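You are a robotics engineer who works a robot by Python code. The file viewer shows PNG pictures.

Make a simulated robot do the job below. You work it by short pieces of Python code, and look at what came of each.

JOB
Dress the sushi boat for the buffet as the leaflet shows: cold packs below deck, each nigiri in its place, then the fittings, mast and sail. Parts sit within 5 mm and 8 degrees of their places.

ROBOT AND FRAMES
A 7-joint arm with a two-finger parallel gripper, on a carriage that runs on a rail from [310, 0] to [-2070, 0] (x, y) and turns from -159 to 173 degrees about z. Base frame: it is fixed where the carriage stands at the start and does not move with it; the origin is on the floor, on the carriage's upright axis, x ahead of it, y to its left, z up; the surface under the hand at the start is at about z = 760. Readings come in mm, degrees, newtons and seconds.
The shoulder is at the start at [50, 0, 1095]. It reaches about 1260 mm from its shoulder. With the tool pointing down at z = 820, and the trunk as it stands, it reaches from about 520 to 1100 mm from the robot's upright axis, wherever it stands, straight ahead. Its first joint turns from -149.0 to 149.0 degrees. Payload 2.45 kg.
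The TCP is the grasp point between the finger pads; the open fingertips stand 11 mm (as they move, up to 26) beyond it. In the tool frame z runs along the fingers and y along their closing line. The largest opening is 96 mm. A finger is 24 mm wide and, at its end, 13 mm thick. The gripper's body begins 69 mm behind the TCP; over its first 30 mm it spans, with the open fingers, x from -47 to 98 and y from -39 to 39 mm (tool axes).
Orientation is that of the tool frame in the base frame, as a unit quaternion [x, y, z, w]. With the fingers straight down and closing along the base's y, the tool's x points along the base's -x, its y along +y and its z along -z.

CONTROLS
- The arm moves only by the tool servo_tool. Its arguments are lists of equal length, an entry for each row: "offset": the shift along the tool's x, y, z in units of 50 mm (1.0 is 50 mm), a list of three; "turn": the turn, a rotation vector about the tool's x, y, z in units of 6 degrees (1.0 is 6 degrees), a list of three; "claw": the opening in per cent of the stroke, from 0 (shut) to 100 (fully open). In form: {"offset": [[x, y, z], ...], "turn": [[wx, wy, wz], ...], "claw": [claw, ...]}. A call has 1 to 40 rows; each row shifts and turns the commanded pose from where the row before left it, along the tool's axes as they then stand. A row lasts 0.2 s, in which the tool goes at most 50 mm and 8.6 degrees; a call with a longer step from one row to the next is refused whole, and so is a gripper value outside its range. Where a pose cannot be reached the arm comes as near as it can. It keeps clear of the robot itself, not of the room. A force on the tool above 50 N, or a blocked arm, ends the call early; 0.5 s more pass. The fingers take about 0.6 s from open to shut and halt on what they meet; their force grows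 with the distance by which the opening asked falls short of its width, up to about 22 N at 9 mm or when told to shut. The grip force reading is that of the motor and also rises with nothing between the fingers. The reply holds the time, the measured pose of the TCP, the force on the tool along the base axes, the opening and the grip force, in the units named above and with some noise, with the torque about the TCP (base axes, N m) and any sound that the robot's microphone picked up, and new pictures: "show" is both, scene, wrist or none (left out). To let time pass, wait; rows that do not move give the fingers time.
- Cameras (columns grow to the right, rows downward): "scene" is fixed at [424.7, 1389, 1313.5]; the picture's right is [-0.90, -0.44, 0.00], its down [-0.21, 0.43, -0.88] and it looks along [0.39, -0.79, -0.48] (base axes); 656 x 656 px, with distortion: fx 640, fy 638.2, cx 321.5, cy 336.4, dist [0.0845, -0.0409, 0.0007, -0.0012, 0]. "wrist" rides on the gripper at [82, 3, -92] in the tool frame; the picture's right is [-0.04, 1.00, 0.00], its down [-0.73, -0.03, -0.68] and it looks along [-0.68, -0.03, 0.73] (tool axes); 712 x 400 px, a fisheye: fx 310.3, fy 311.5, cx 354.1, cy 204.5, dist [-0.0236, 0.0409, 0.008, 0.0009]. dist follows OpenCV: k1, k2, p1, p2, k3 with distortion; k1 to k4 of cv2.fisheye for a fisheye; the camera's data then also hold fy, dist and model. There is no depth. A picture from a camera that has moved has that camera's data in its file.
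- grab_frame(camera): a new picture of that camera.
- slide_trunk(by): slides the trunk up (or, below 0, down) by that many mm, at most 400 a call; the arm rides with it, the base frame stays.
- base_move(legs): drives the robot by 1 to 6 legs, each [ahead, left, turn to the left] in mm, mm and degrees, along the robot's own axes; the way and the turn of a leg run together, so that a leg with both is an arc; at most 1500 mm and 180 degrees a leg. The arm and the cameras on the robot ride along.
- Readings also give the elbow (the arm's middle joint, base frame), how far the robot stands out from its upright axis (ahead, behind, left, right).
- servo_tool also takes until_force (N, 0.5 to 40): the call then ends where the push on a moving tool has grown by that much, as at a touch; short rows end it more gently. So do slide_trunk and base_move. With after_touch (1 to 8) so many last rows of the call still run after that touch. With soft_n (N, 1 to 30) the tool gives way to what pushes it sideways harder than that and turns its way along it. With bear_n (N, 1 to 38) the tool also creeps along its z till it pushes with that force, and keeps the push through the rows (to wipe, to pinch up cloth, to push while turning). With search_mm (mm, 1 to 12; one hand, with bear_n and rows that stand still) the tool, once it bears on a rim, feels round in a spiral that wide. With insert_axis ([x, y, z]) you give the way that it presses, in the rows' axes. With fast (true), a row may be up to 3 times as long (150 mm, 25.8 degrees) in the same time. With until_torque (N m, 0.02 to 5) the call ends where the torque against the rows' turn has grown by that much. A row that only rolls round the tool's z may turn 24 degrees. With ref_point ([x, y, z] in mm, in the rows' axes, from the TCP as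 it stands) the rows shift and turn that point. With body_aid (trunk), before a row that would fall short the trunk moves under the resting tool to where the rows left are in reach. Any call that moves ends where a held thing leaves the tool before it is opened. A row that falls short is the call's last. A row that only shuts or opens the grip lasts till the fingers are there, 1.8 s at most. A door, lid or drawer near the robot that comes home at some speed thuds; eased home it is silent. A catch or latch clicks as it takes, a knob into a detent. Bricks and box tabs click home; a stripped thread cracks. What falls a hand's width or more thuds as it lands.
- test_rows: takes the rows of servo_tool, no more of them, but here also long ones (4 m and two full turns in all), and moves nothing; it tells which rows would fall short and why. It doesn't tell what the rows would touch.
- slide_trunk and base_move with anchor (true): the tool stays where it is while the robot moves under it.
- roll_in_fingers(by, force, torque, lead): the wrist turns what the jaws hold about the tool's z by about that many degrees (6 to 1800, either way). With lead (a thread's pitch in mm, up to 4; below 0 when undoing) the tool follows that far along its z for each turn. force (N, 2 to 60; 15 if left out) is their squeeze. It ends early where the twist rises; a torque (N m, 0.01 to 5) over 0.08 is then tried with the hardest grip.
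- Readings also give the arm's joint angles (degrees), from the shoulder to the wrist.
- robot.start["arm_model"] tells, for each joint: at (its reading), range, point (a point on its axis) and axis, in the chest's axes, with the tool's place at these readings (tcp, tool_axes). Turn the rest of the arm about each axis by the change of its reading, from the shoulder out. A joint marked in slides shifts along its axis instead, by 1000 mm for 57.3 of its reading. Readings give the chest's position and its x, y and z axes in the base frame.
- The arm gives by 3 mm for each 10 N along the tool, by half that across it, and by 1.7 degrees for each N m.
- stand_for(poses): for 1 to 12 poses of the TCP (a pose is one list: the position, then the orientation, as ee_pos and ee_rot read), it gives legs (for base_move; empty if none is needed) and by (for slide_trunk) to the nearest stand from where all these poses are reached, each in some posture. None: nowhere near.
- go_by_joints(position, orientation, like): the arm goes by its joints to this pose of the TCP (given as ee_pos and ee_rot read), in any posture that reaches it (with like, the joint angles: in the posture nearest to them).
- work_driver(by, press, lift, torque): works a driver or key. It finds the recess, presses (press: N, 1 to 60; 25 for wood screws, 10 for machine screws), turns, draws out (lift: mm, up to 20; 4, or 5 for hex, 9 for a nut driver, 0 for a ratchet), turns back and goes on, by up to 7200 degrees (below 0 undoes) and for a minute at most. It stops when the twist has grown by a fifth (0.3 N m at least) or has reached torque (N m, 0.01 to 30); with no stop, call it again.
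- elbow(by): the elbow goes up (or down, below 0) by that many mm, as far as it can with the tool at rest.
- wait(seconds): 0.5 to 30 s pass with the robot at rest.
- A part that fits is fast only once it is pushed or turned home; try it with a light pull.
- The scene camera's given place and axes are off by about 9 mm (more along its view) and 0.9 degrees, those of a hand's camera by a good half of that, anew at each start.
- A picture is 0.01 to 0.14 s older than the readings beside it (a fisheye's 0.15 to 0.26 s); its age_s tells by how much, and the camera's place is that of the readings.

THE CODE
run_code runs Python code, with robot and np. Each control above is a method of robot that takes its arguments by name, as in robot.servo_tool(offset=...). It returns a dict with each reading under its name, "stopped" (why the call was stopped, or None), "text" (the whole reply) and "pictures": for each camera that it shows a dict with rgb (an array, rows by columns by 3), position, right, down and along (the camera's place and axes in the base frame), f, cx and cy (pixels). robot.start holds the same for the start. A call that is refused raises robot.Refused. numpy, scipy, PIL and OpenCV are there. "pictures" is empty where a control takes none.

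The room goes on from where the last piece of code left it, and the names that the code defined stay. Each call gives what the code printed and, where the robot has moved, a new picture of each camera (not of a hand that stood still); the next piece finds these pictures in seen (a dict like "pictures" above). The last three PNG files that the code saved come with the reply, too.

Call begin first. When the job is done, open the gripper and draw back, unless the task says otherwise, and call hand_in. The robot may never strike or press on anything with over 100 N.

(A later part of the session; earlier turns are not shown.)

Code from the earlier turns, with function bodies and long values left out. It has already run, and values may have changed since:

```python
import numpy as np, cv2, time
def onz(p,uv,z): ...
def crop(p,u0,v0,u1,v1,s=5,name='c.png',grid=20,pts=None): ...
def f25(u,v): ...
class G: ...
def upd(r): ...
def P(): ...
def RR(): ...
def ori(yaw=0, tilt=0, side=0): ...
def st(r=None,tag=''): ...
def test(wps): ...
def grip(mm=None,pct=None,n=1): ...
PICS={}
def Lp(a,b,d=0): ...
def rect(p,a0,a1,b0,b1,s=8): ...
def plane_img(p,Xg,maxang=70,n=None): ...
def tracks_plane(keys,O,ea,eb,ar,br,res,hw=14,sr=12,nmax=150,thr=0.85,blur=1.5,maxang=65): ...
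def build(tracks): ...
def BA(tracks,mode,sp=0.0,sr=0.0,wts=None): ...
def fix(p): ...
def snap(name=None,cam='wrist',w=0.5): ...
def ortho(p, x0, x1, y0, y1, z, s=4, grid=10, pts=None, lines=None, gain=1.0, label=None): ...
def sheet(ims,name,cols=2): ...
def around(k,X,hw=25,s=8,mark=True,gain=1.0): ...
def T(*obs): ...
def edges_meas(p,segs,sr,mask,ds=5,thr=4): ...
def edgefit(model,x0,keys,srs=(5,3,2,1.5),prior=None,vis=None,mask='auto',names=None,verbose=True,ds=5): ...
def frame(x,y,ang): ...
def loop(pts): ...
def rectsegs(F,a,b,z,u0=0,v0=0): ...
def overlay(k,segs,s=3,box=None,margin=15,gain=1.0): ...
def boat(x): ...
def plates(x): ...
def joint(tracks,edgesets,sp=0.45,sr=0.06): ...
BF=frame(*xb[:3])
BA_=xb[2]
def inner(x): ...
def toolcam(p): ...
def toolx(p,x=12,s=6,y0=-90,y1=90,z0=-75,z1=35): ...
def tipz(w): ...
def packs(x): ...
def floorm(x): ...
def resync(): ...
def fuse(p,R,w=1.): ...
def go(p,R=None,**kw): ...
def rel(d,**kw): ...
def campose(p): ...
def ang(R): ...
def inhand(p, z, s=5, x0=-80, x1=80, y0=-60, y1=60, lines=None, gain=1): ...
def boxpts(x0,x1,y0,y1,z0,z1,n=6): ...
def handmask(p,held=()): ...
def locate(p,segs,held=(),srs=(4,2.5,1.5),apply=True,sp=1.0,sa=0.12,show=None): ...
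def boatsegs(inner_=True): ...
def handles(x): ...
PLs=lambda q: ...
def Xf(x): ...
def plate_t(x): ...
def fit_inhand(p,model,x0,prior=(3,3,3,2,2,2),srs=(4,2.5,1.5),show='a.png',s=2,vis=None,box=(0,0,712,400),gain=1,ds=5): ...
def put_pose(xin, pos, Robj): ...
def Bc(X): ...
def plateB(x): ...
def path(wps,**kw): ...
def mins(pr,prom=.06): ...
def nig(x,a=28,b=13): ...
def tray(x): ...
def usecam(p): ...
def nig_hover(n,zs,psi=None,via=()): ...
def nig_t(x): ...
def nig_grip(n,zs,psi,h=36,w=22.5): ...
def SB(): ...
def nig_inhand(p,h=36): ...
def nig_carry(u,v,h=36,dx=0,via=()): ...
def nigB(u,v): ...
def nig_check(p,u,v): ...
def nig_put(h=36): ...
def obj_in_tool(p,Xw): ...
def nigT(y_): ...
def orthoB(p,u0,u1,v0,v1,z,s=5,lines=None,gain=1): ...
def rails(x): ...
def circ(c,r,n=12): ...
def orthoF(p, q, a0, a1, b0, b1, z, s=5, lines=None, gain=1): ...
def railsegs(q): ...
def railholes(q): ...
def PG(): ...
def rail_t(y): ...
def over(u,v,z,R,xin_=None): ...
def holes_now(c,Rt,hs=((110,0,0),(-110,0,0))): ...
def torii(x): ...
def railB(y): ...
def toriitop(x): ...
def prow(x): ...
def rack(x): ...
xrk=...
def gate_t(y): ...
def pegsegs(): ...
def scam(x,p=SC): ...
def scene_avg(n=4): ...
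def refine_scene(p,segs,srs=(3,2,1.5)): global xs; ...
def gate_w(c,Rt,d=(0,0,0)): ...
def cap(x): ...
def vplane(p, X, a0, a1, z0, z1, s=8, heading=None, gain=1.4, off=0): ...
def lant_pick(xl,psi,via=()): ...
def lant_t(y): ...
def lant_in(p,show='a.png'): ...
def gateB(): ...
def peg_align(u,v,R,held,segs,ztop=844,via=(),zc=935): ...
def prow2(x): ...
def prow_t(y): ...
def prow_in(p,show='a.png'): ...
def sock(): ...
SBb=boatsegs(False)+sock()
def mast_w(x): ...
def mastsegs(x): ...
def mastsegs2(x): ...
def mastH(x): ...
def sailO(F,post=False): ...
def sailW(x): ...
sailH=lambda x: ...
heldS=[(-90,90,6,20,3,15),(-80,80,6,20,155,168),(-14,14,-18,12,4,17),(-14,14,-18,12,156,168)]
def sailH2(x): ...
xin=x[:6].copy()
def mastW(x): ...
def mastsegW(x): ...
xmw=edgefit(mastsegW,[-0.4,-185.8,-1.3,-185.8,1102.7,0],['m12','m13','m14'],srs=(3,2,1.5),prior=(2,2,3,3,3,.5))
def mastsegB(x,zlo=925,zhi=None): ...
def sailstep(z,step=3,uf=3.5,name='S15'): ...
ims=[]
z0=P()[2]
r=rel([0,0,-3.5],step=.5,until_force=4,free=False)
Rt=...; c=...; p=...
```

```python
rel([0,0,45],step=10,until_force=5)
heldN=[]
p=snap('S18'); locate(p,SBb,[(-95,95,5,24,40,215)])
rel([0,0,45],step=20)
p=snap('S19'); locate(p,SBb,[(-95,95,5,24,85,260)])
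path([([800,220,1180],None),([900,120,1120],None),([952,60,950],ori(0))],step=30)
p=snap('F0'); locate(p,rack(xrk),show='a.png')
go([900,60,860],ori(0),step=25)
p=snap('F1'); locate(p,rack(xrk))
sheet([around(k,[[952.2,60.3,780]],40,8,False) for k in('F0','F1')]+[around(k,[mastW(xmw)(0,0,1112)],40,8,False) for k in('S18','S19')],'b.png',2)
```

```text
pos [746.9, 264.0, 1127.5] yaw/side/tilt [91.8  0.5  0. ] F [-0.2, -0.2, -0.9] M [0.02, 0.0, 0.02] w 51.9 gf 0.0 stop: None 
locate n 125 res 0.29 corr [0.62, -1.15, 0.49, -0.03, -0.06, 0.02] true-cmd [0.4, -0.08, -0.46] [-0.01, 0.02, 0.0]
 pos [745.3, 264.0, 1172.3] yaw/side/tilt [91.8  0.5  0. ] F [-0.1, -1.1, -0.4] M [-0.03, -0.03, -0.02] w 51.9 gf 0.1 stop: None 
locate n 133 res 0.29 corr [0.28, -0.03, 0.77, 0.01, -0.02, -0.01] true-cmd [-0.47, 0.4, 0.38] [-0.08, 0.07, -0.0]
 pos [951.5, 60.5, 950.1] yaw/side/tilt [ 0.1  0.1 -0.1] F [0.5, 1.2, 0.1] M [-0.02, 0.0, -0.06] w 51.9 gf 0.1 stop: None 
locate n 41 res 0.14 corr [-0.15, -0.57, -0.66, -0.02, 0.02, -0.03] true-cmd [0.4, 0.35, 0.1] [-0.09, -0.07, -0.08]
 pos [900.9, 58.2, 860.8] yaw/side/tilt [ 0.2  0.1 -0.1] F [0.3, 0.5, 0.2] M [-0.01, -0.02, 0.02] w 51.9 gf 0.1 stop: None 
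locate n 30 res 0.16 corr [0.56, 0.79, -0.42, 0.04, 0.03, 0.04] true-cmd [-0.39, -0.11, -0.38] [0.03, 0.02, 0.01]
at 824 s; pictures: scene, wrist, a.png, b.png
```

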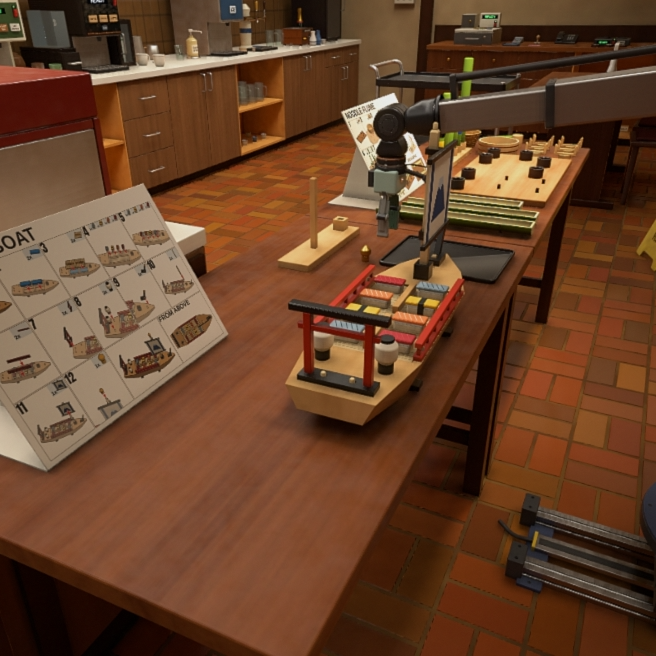

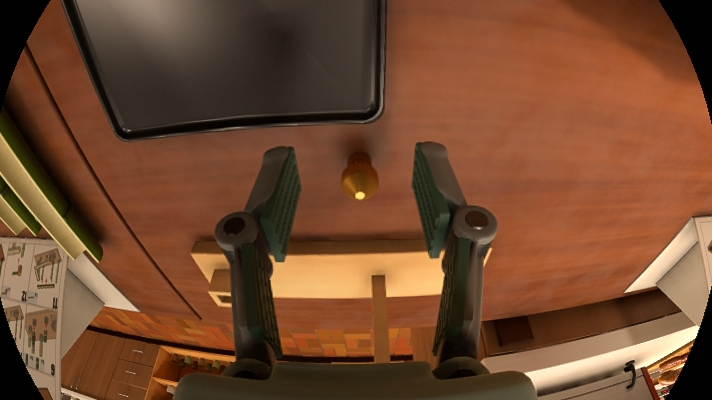

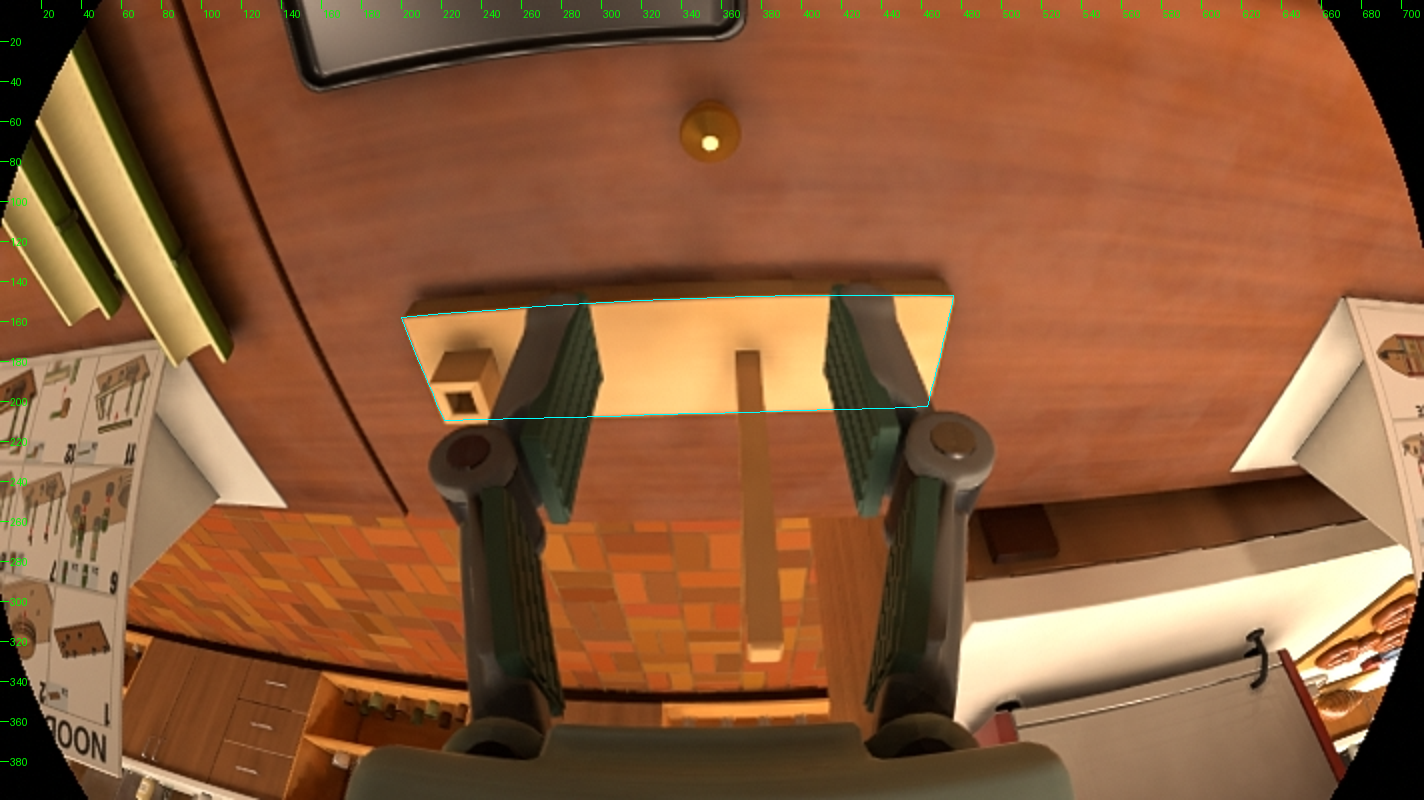

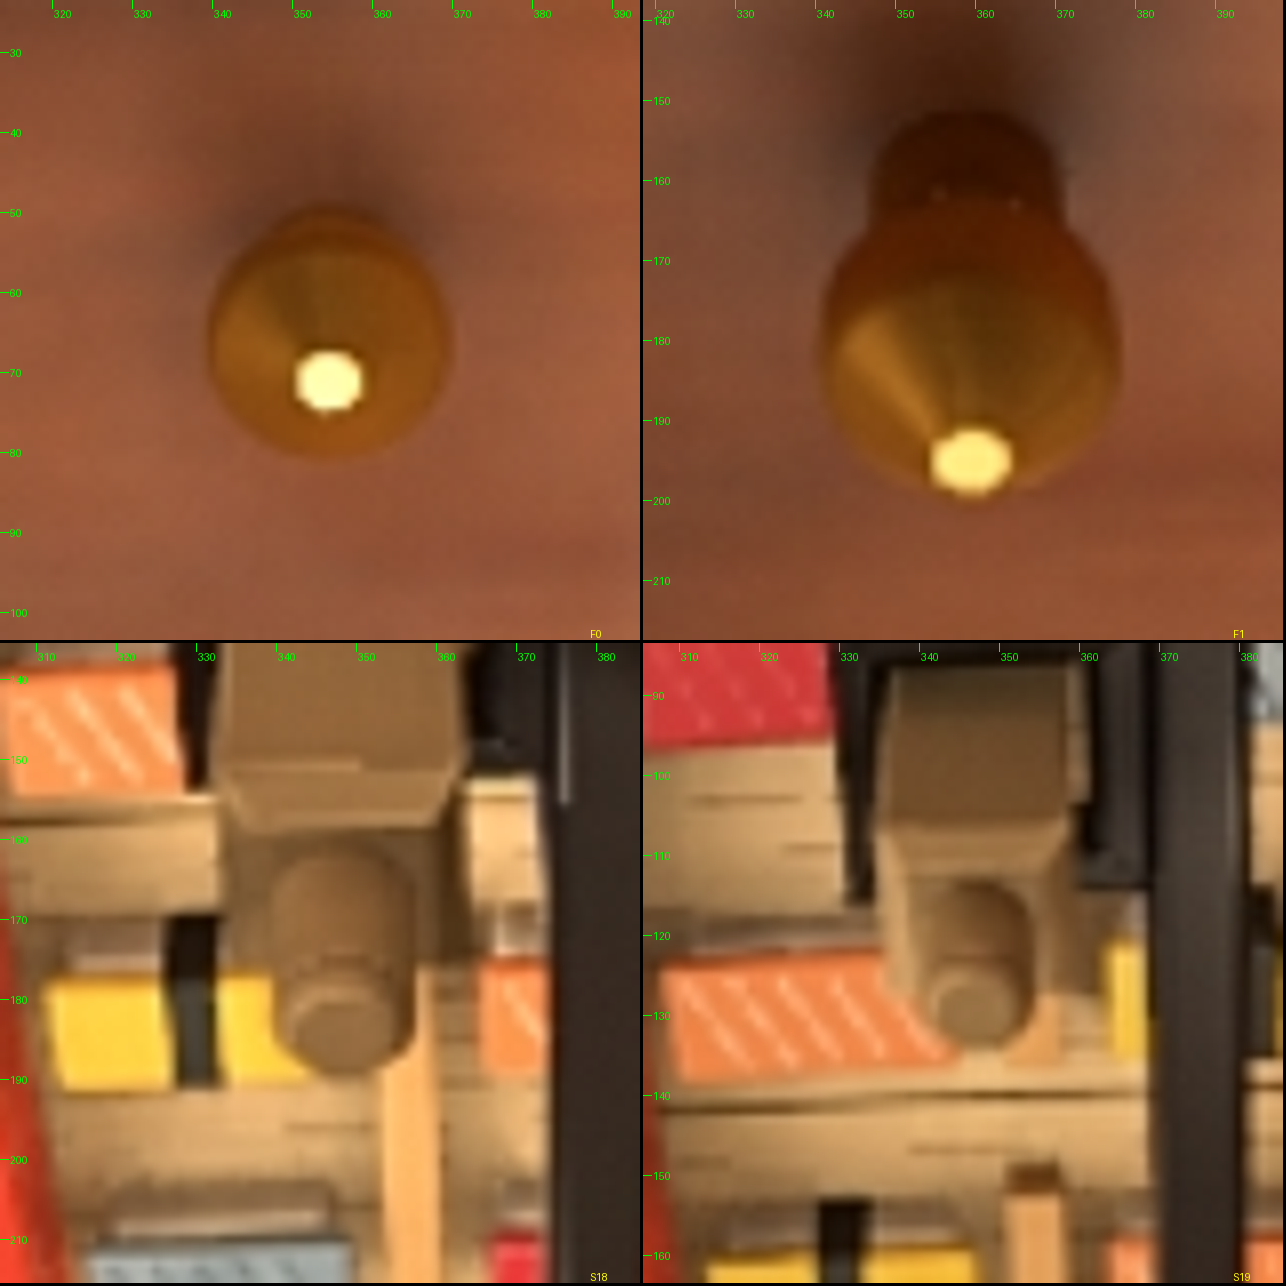

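```python
wps=[([940,20,880],None),([952,5,880],ori(90)),([952,8,815],ori(90,28))]
r=test(wps)
if 'every row' in r['text']:
    path(wps,step=20)
    p=snap('F2'); locate(p,rack(xrk),show='a.png')
    sheet([vplane('F2',[952.2,60.3],-25,25,750,810,14),vplane('F1',[952.2,60.3],-25,25,750,810,14)],'b.png',2)
```

```text
every row is in reach
 pos [953.3, 7.4, 815.5] yaw/side/tilt [89.8 -0.3 28. ] F [0.5, -0.8, 0.0] M [-0.04, -0.01, 0.02] w 51.9 gf 0.0 stop: None 
locate n 32 res 0.06 corr [-0.3, -0.0, -0.49, 0.03, 0.02, -0.02] true-cmd [1.29, -1.29, -0.46] [-0.14, -0.07, -0.08]
at 830 s; pictures: scene, wrist, a.png, b.png
```

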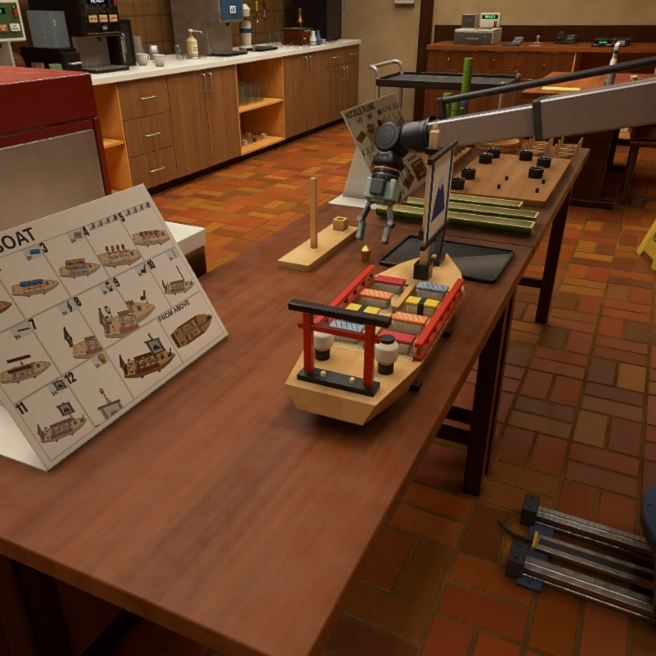

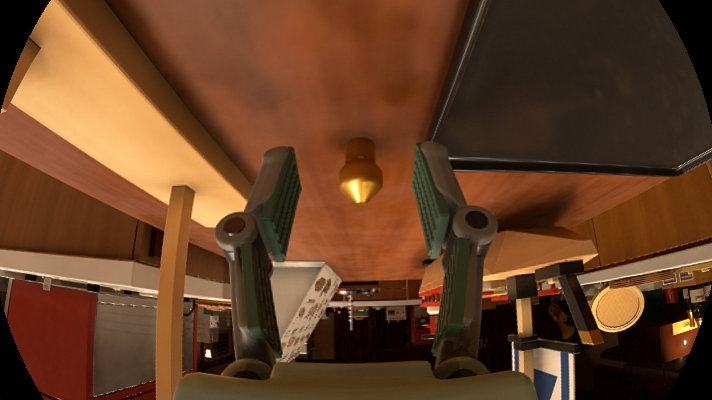

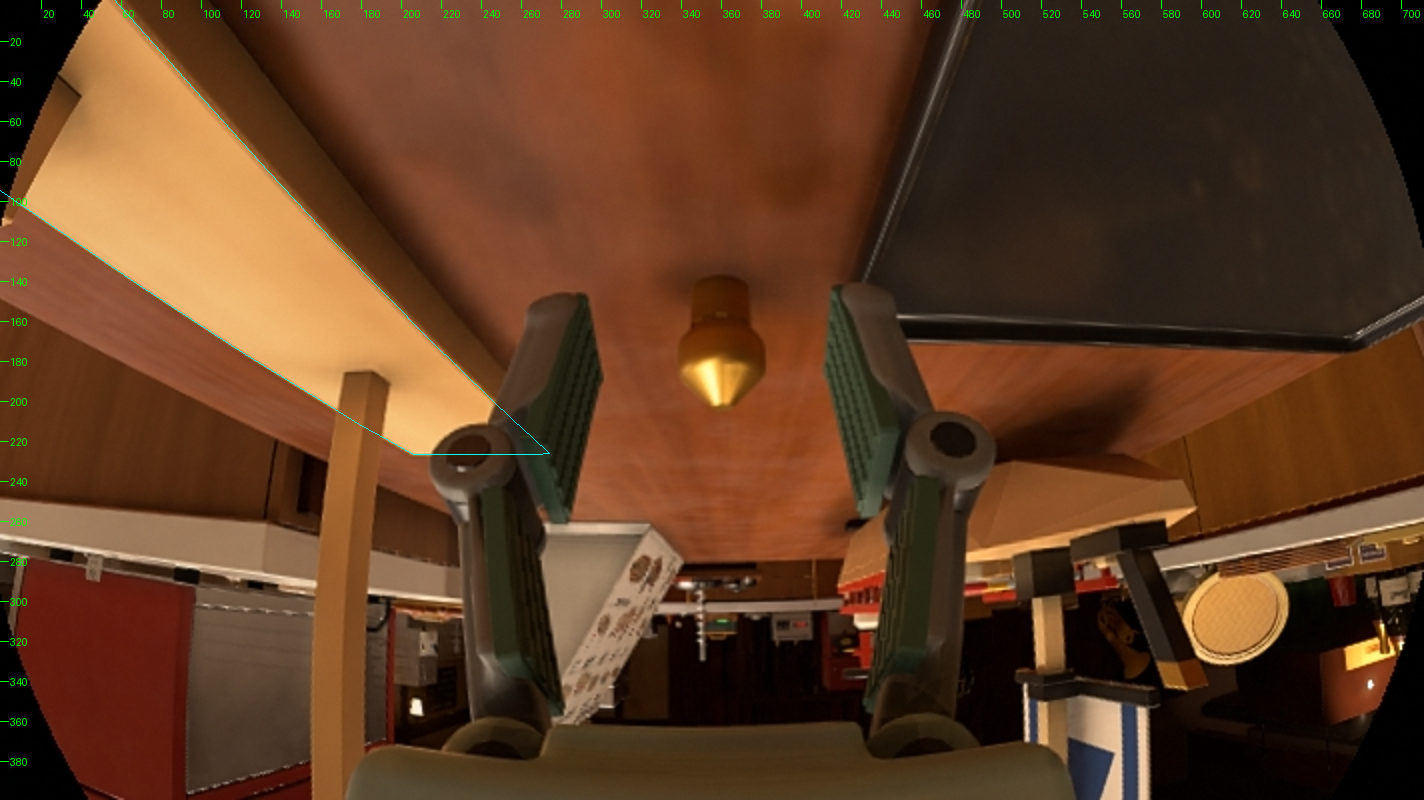

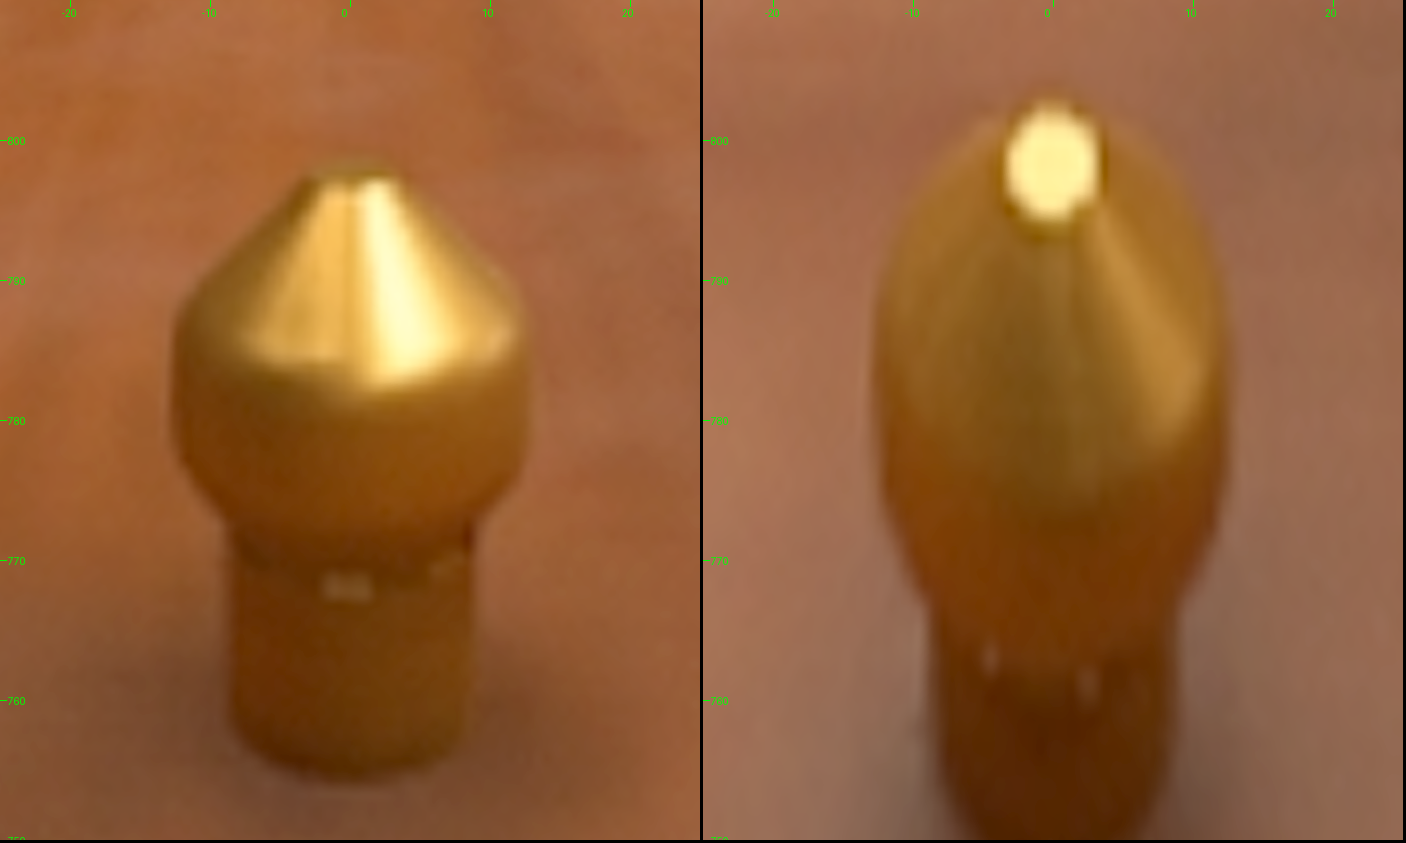

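```python
mt=T(('S18',(349.0,183.2)),('S19',(346.8,128.6))); print(Bc(mt))
print([Bc(onz(PICS[k],uv,1117.5)) for k,uv in(('S18',(349.0,183.2)),('S19',(346.8,128.6)))])
ft=T(('F0',(354.6,71)),('F1',(359.5,195.1)),('S2',(477.5,39.3)),('S3',(528,65.3)),('S4',(532.5,131.5)))
PROF=[(8.7,0),(8.7,13),(12.8,19),(12.8,26),(3.2,37.7)]
def finsil(c,ax,cam,full=True):
    # silhouette edges of the finial with foot centre c, unit axis ax, seen from cam
    c=np.array(c,float); d=c+20*ax-cam; e=np.cross(ax,d); e/=np.linalg.norm(e); n=np.cross(e,ax); n=-n if n@d>0 else n  # n: toward camera
    S=[]
    for s in(1,-1): S+=[(c+s*8.7*e+0.5*ax,c+s*8.7*e+7*ax),(c+s*12.8*e+19*ax,c+s*12.8*e+26*ax)]
    arc=lambda r,h,t: c+h*ax+r*(np.cos(t)*n+np.sin(t)*e)
    ts=np.radians(np.linspace(-80,80,7)); S+=[(arc(8.7,0,a),arc(8.7,0,b)) for a,b in zip(ts[:-1],ts[1:])]
    ts=np.radians(np.linspace(0,360,9)); S+=[(arc(3.2,37.7,a),arc(3.2,37.7,b)) for a,b in zip(ts[:-1],ts[1:])]
    return S
path([([952,20,850],ori(90,10)),([ft[0],ft[1],845],ori(90))],step=15,claw=42/96*100)
p=snap('F3'); locate(p,rack(xrk))
ims=[overlay(k,finsil([ft[0],ft[1],760],np.array([0,0,1.]),PICS[k]['position']),8,gain=1.4) for k in('F1','F2','F3')]
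sheet(ims,'b.png',3)
```

```text
[ 750.   263.8 1115.6] [0.4 0.4]
[  -1.9 -184.8 1115.6]
[array([  -2.4, -186.4, 1117.5]), array([  -1.6, -185.9, 1117.5])]
[952.4  60.3 797.8] [0.2 0.1 0.2 0.2 0.2]
 pos [951.1, 60.7, 844.9] yaw/side/tilt [90.  -0.2  0.2] F [0.2, 0.6, 0.1] M [0.01, 0.02, -0.02] w 42.3 gf 0.0 stop: None 
locate n 38 res 0.19 corr [1.06, -1.31, 0.65, -0.11, -0.08, -0.03] true-cmd [-0.1, 0.25, 0.63] [0.12, 0.02, -0.07]
at 832 s; pictures: scene, wrist, b.png
```

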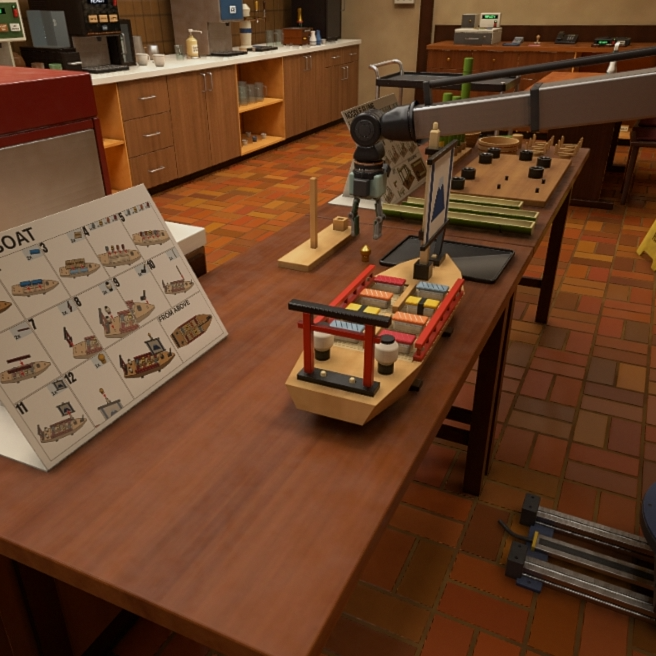

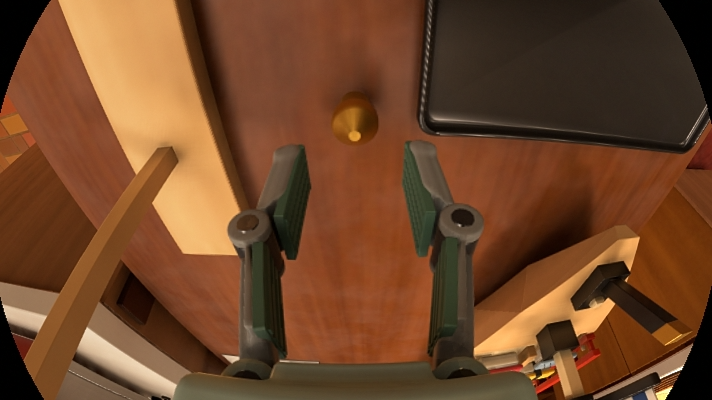

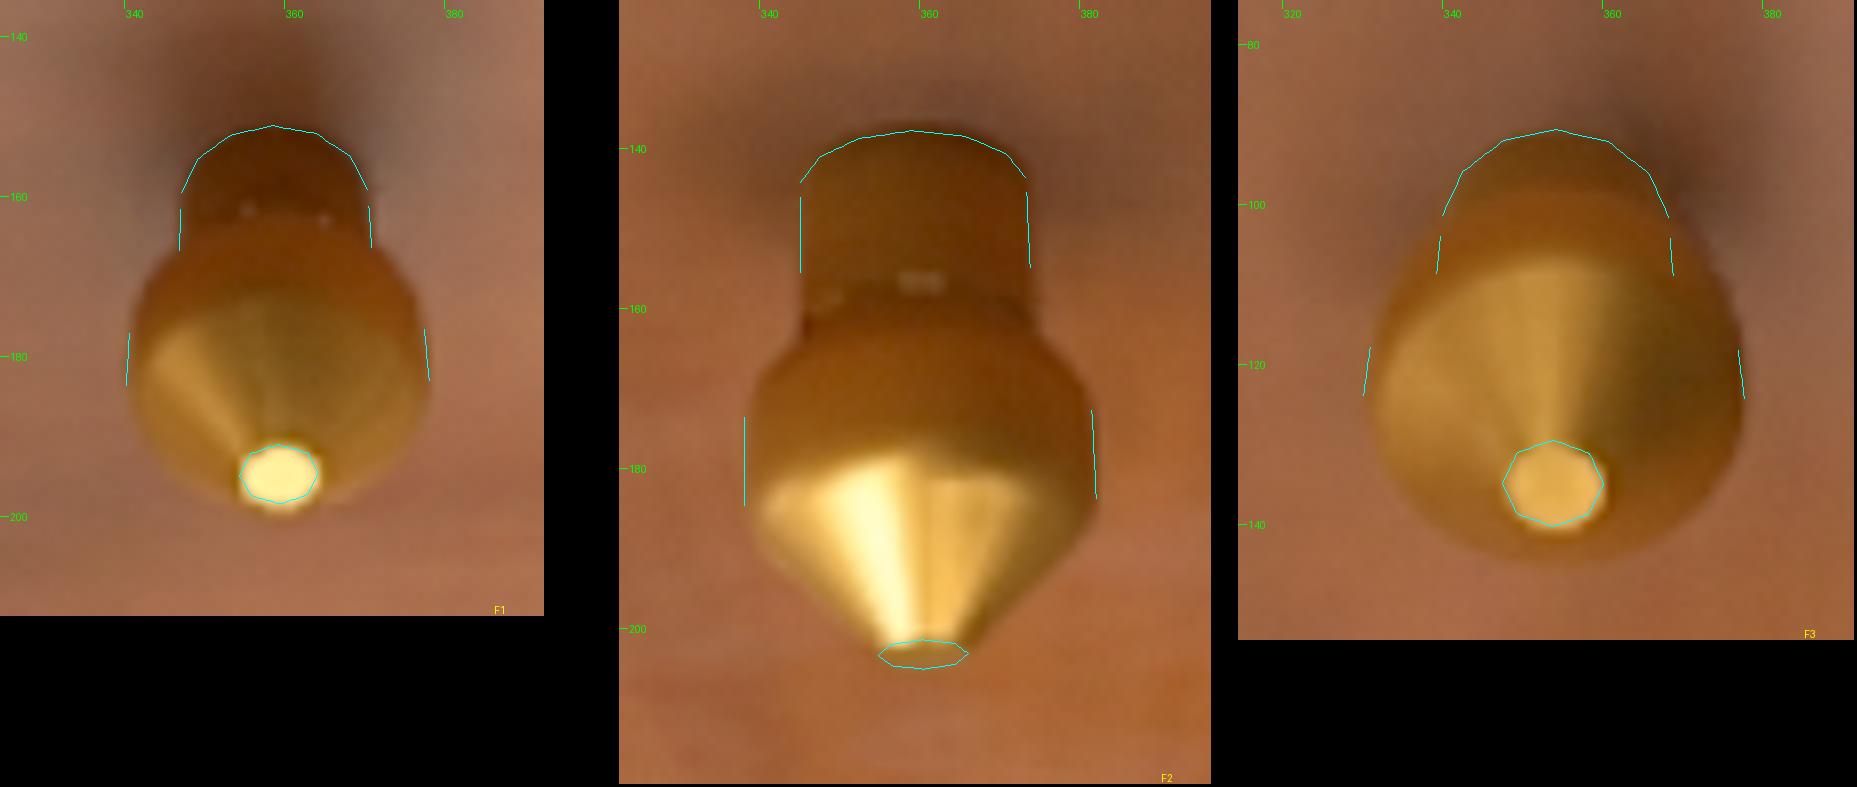

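```python
go([ft[0]-.1,ft[1]+.2,797],ori(90),step=8,until_force=4)
p=snap('F4'); 
def finH(x):
    F=Xf(np.r_[x,0] if len(x)==5 else x); c=F(0,0,0); return finsil(c,F(0,0,-1)-c,G.Tc)
x0=fit_inhand(p,finH,[0,0,37,0,0],prior=(2,2,1,.05,.05),srs=(4,2.5,1.5),show='a.png',s=6,box=(290,110,420,250),gain=1.4,ds=3)
if abs(x0[0])<2.5 and abs(x0[1])<2:
    grip(28); grip(19)
    rel([0,0,40],step=8,until_force=5)
    p=snap('F5')
    x=fit_inhand(p,finH,x0,prior=(2,2,.5,3,3),srs=(4,2.5,1.5),show='b.png',s=6,box=(290,110,420,250),gain=1.4,ds=3)
```

```text
pos [952.0, 60.7, 799.0] yaw/side/tilt [90.   0.   0.2] F [0.2, 0.2, -0.9] M [0.02, 0.0, -0.03] w 42.3 gf 0.1 stop: None 
fit [1.11, -0.39, 36.69, 0.0, 0.0] | res [(33, 0.21)]
grip pos [952.0, 60.8, 798.7] yaw/side/tilt [90.5 -0.2 -0.2] F [-0.4, 0.5, -0.4] M [-0.01, -0.02, 0.01] w 28.3 gf 0.0 stop: None 
grip pos [952.0, 60.8, 798.7] yaw/side/tilt [90.4 -0.2 -0.2] F [0.4, 1.1, -0.5] M [-0.02, -0.01, -0.01] w 25.4 gf 12.6 stop: None 
 pos [950.8, 59.8, 836.7] yaw/side/tilt [90.4 -0.2 -0.2] F [0.0, -1.0, 0.2] M [0.01, 0.03, 0.0] w 25.4 gf 12.7 stop: None 
fit [1.51, 0.19, 36.65, 0.05, 0.69] | res [(31, 0.29)]
at 839 s; pictures: scene, wrist, a.png, b.png
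```

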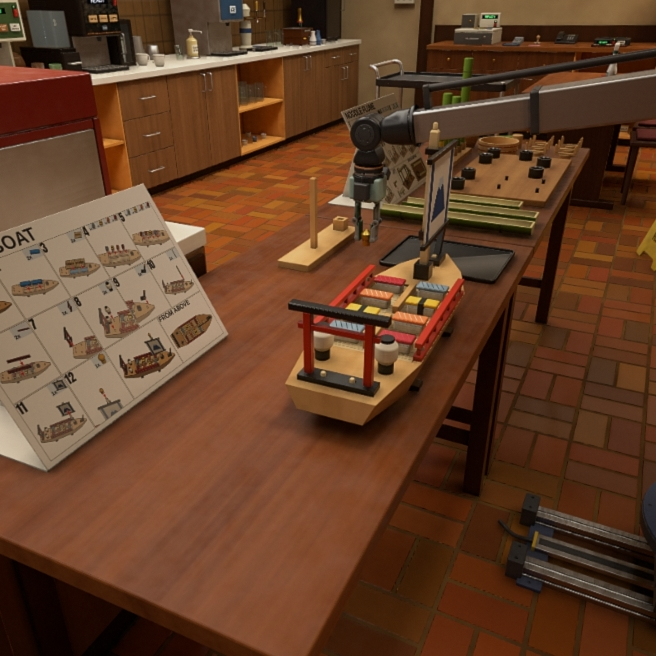

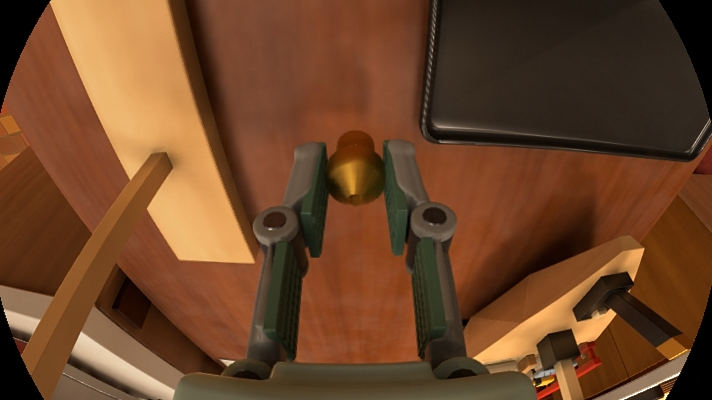

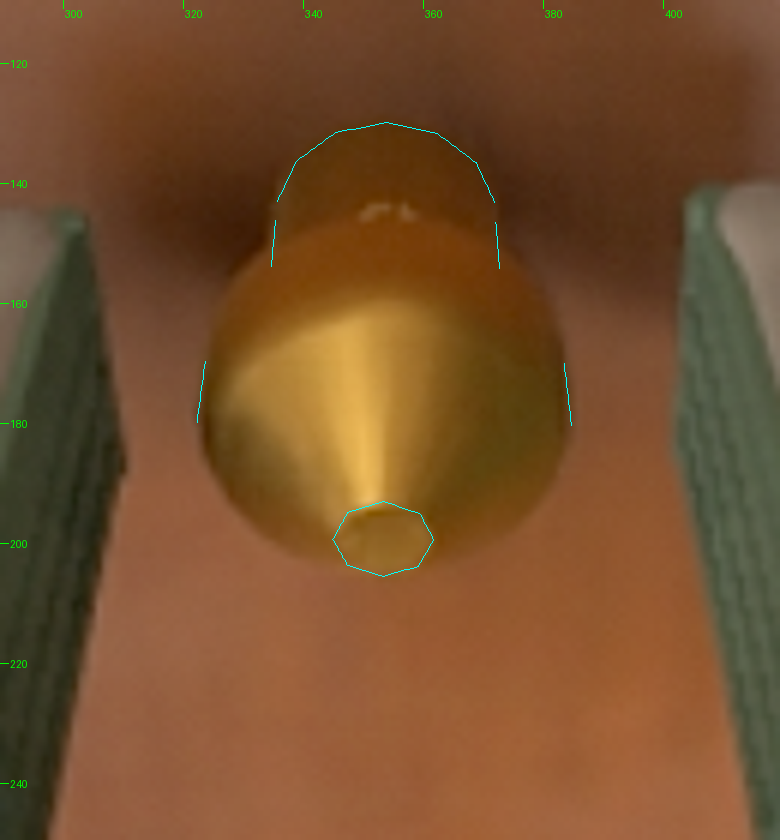

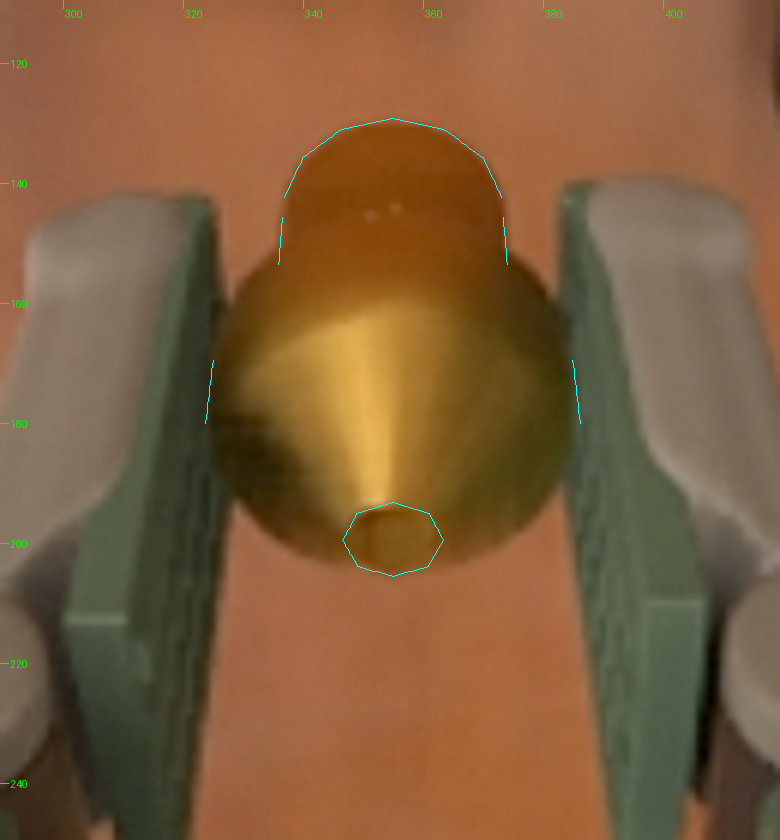

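```python
p=PICS['F4']; c,Rt=locate(p,rack(xrk)+finsil([ft[0],ft[1],760],np.array([0,0,1.]),p['position']),apply=False); print(Rt.inv().apply(np.array([ft[0],ft[1],760])-c))
xin=np.array([1.2,0.2,37.0,0,0,0]); xfinH=x.copy()
heldF=[(-13,15,-14,14,-2,38)]
Rf=ori(90+BA_)
q,Rq=over(-1.9,-186.1,1143,Rf); print(q)
wps=[([950,60,1000],None),([930,90,1200],Rq),([q[0]+30,q[1]-30,1200],Rq),(q,Rq)]
r=test(wps)
if 'every row' in r['text']:
    path(wps,step=25)
    p=snap('F6'); c,Rt=locate(p,SBb,heldF+[(-95,95,5,24,95,270)],show='a.png'); print(holes_now(c,Rt,[(0,0,0)]))
    x=fit_inhand(p,finH,xfinH,prior=(2,2,.5,3,3),srs=(2.5,1.5),show=None,ds=3)
    Fm=mastW([-0.5,-186.3,-1.8,-186.1,1102.5,0])
    overlay(p,circ(Fm(0,0,1117.5),2.7)+loop([Fm(a,b,1102.5) for a,b in((7,7),(7,-7),(-7,-7),(-7,7))]),9,(310,70,400,170),gain=1.4).save('b.png')
```

```text
locate n 68 res 0.14 corr [-0.21, -1.36, -0.69, 0.01, -0.09, -0.02] true-cmd [0.04, 0.23, -39.52] [0.24, -0.02, -0.13]
[ 0.5 -0.4 37.7]
[ 750.2  263.7 1180. ]
every row is in reach
 pos [748.6, 264.9, 1180.5] yaw/side/tilt [91.8  0.1 -0.1] F [0.4, -0.3, -0.8] M [-0.02, -0.02, -0.01] w 25.4 gf 12.8 stop: None 
locate n 76 res 0.25 corr [0.1, 0.55, 0.78, 0.03, -0.01, -0.0] true-cmd [1.3, -0.61, -0.31] [-0.02, 0.08, 0.13]
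[[  -2.2 -185.6 1143.2]]
fit [1.44, 0.17, 36.62, -0.13, 0.65] | res [(29, 0.18)]
at 845 s; pictures: scene, wrist, a.png, b.png
```

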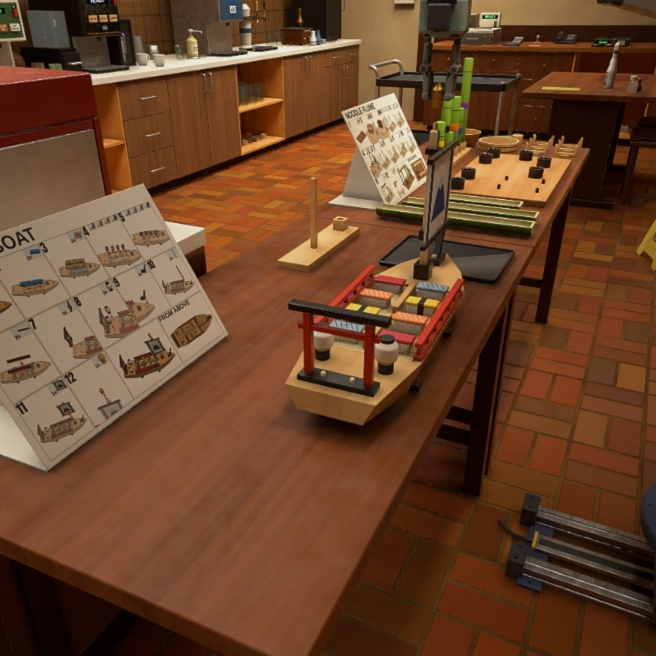

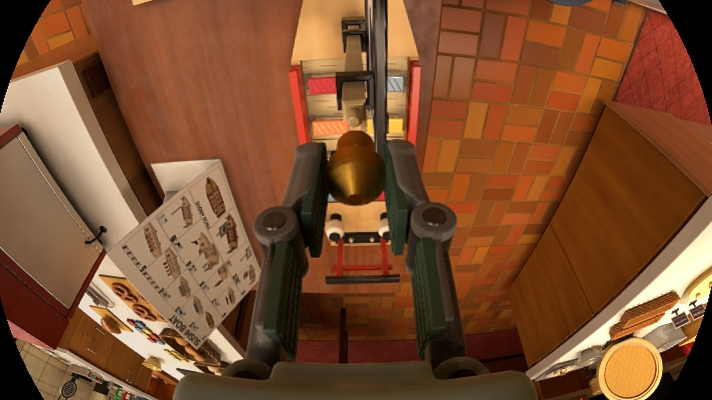

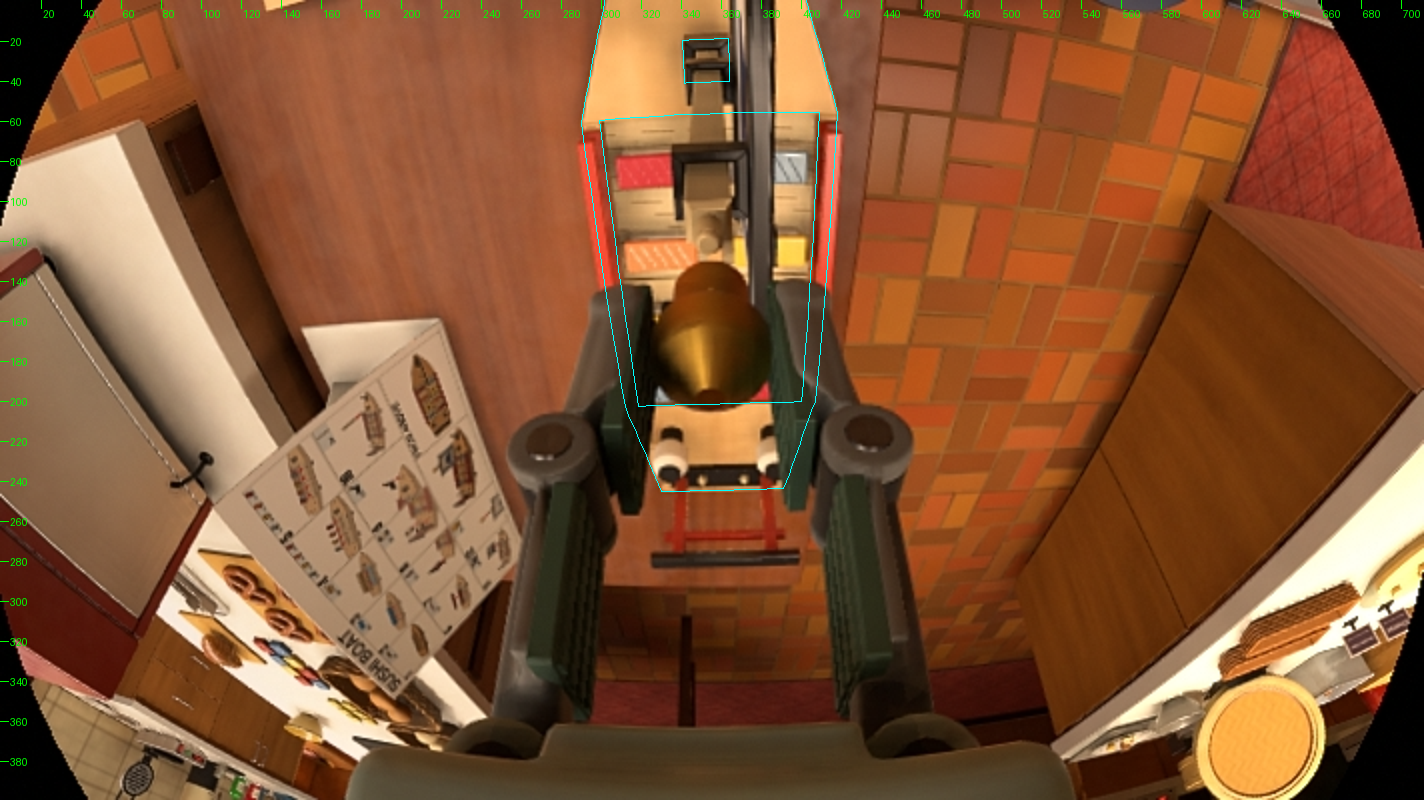

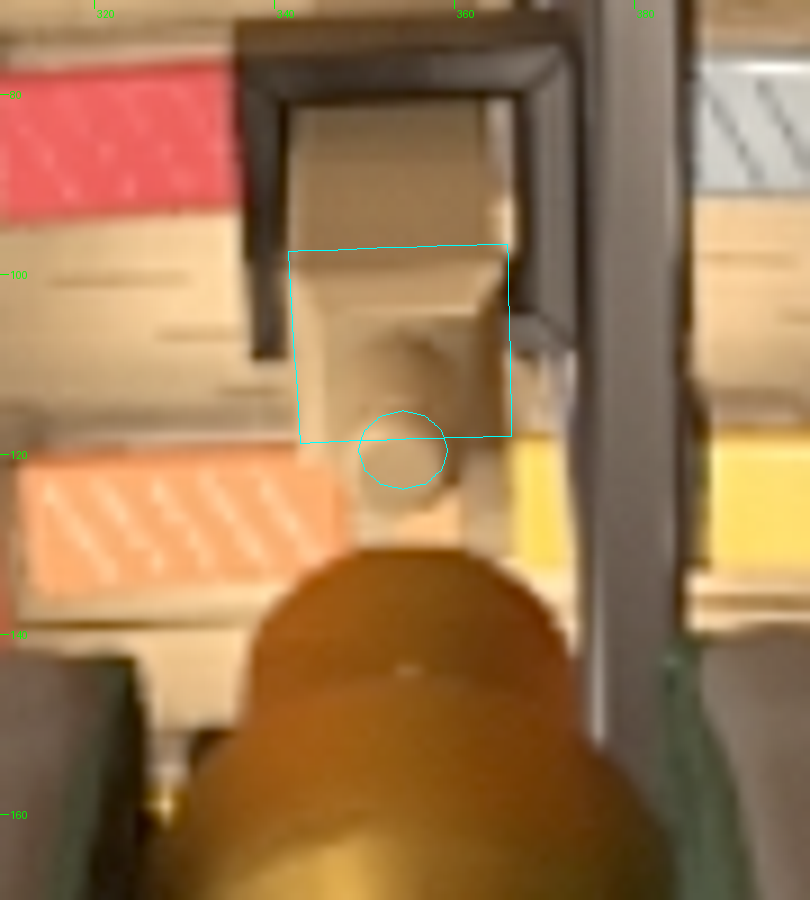

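```python
xin=np.array([0.9,0.2,37.5,0,0,0])
def topsegs(x):
    Fm=mastW([-0.5,-186.3,x[0],x[1],1102.5,0]); S=[]
    for a in(7,-7): S+=[(Fm(a,-7,1084),Fm(a,-7,1101))]
    S+=[(Fm(7,-7,1102.5),Fm(7,5,1102.5)),(Fm(-6,-7,1102.5),Fm(6,-7,1102.5)),(Fm(-4.5,-5.2,1106),Fm(4.5,-5.2,1106))]
    Fr=lambda a,b,z: BF(x[2]+a,x[3]+b,z)
    S+=[(Fr(12.25,-12.25,1067.8),Fr(-11,-12.25,1067.8)),(Fr(12.25,-12.25,1077),Fr(12.25,12.25,1077)),(Fr(7,-8.1,1077),Fr(-7,-8.1,1077))]
    return S
handmask(PICS['F6'],heldF)
xt=edgefit(topsegs,[-1.7,-185.3,-2.7,-186],['F6'],srs=(2.5,1.5),prior=(1,1,2,2),ds=3)
print(Bc(onz(PICS['F6'],(354.2,120.8),1117.5)))
ims=[overlay('F6',topsegs(xt),8,(315,60,395,170),gain=1.4)]
tu,tv=xt[:2]
for z in(1130,1121):
    q,Rq=over(tu,tv,z,Rf); r=go(q,Rq,step=4,until_force=3,free=False,quiet=True)
    p=snap('F7'); c,Rt=locate(p,SBb+topsegs(xt)*3,heldF+[(-95,95,13,24,70,270)],srs=(3,2,1.5)); print(holes_now(c,Rt,[(0,0,0)]))
    ims.append(overlay(p,topsegs(xt),8,(315,60,395,170),gain=1.4))
sheet(ims,'b.png',3)
```

```text
fit [-1.47, -184.49, -2.14, -185.39] | res [(52, 0.15)]
[  -1.8 -185.3 1117.5]
locate n 158 res 0.23 corr [0.53, -0.48, 0.3, -0.11, 0.07, 0.03] true-cmd [-0.05, 0.48, -0.54] [-0.1, 0.14, 0.08]
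[[  -1.6 -184.1 1129.5]]
locate n 145 res 0.28 corr [0.54, -0.43, 0.97, 0.12, -0.06, -0.02] true-cmd [-0.08, -0.72, 2.35] [0.33, -0.27, 0.02]
[[  -1.4 -185.  1123.3]]
at 848 s; pictures: scene, wrist, b.png
```

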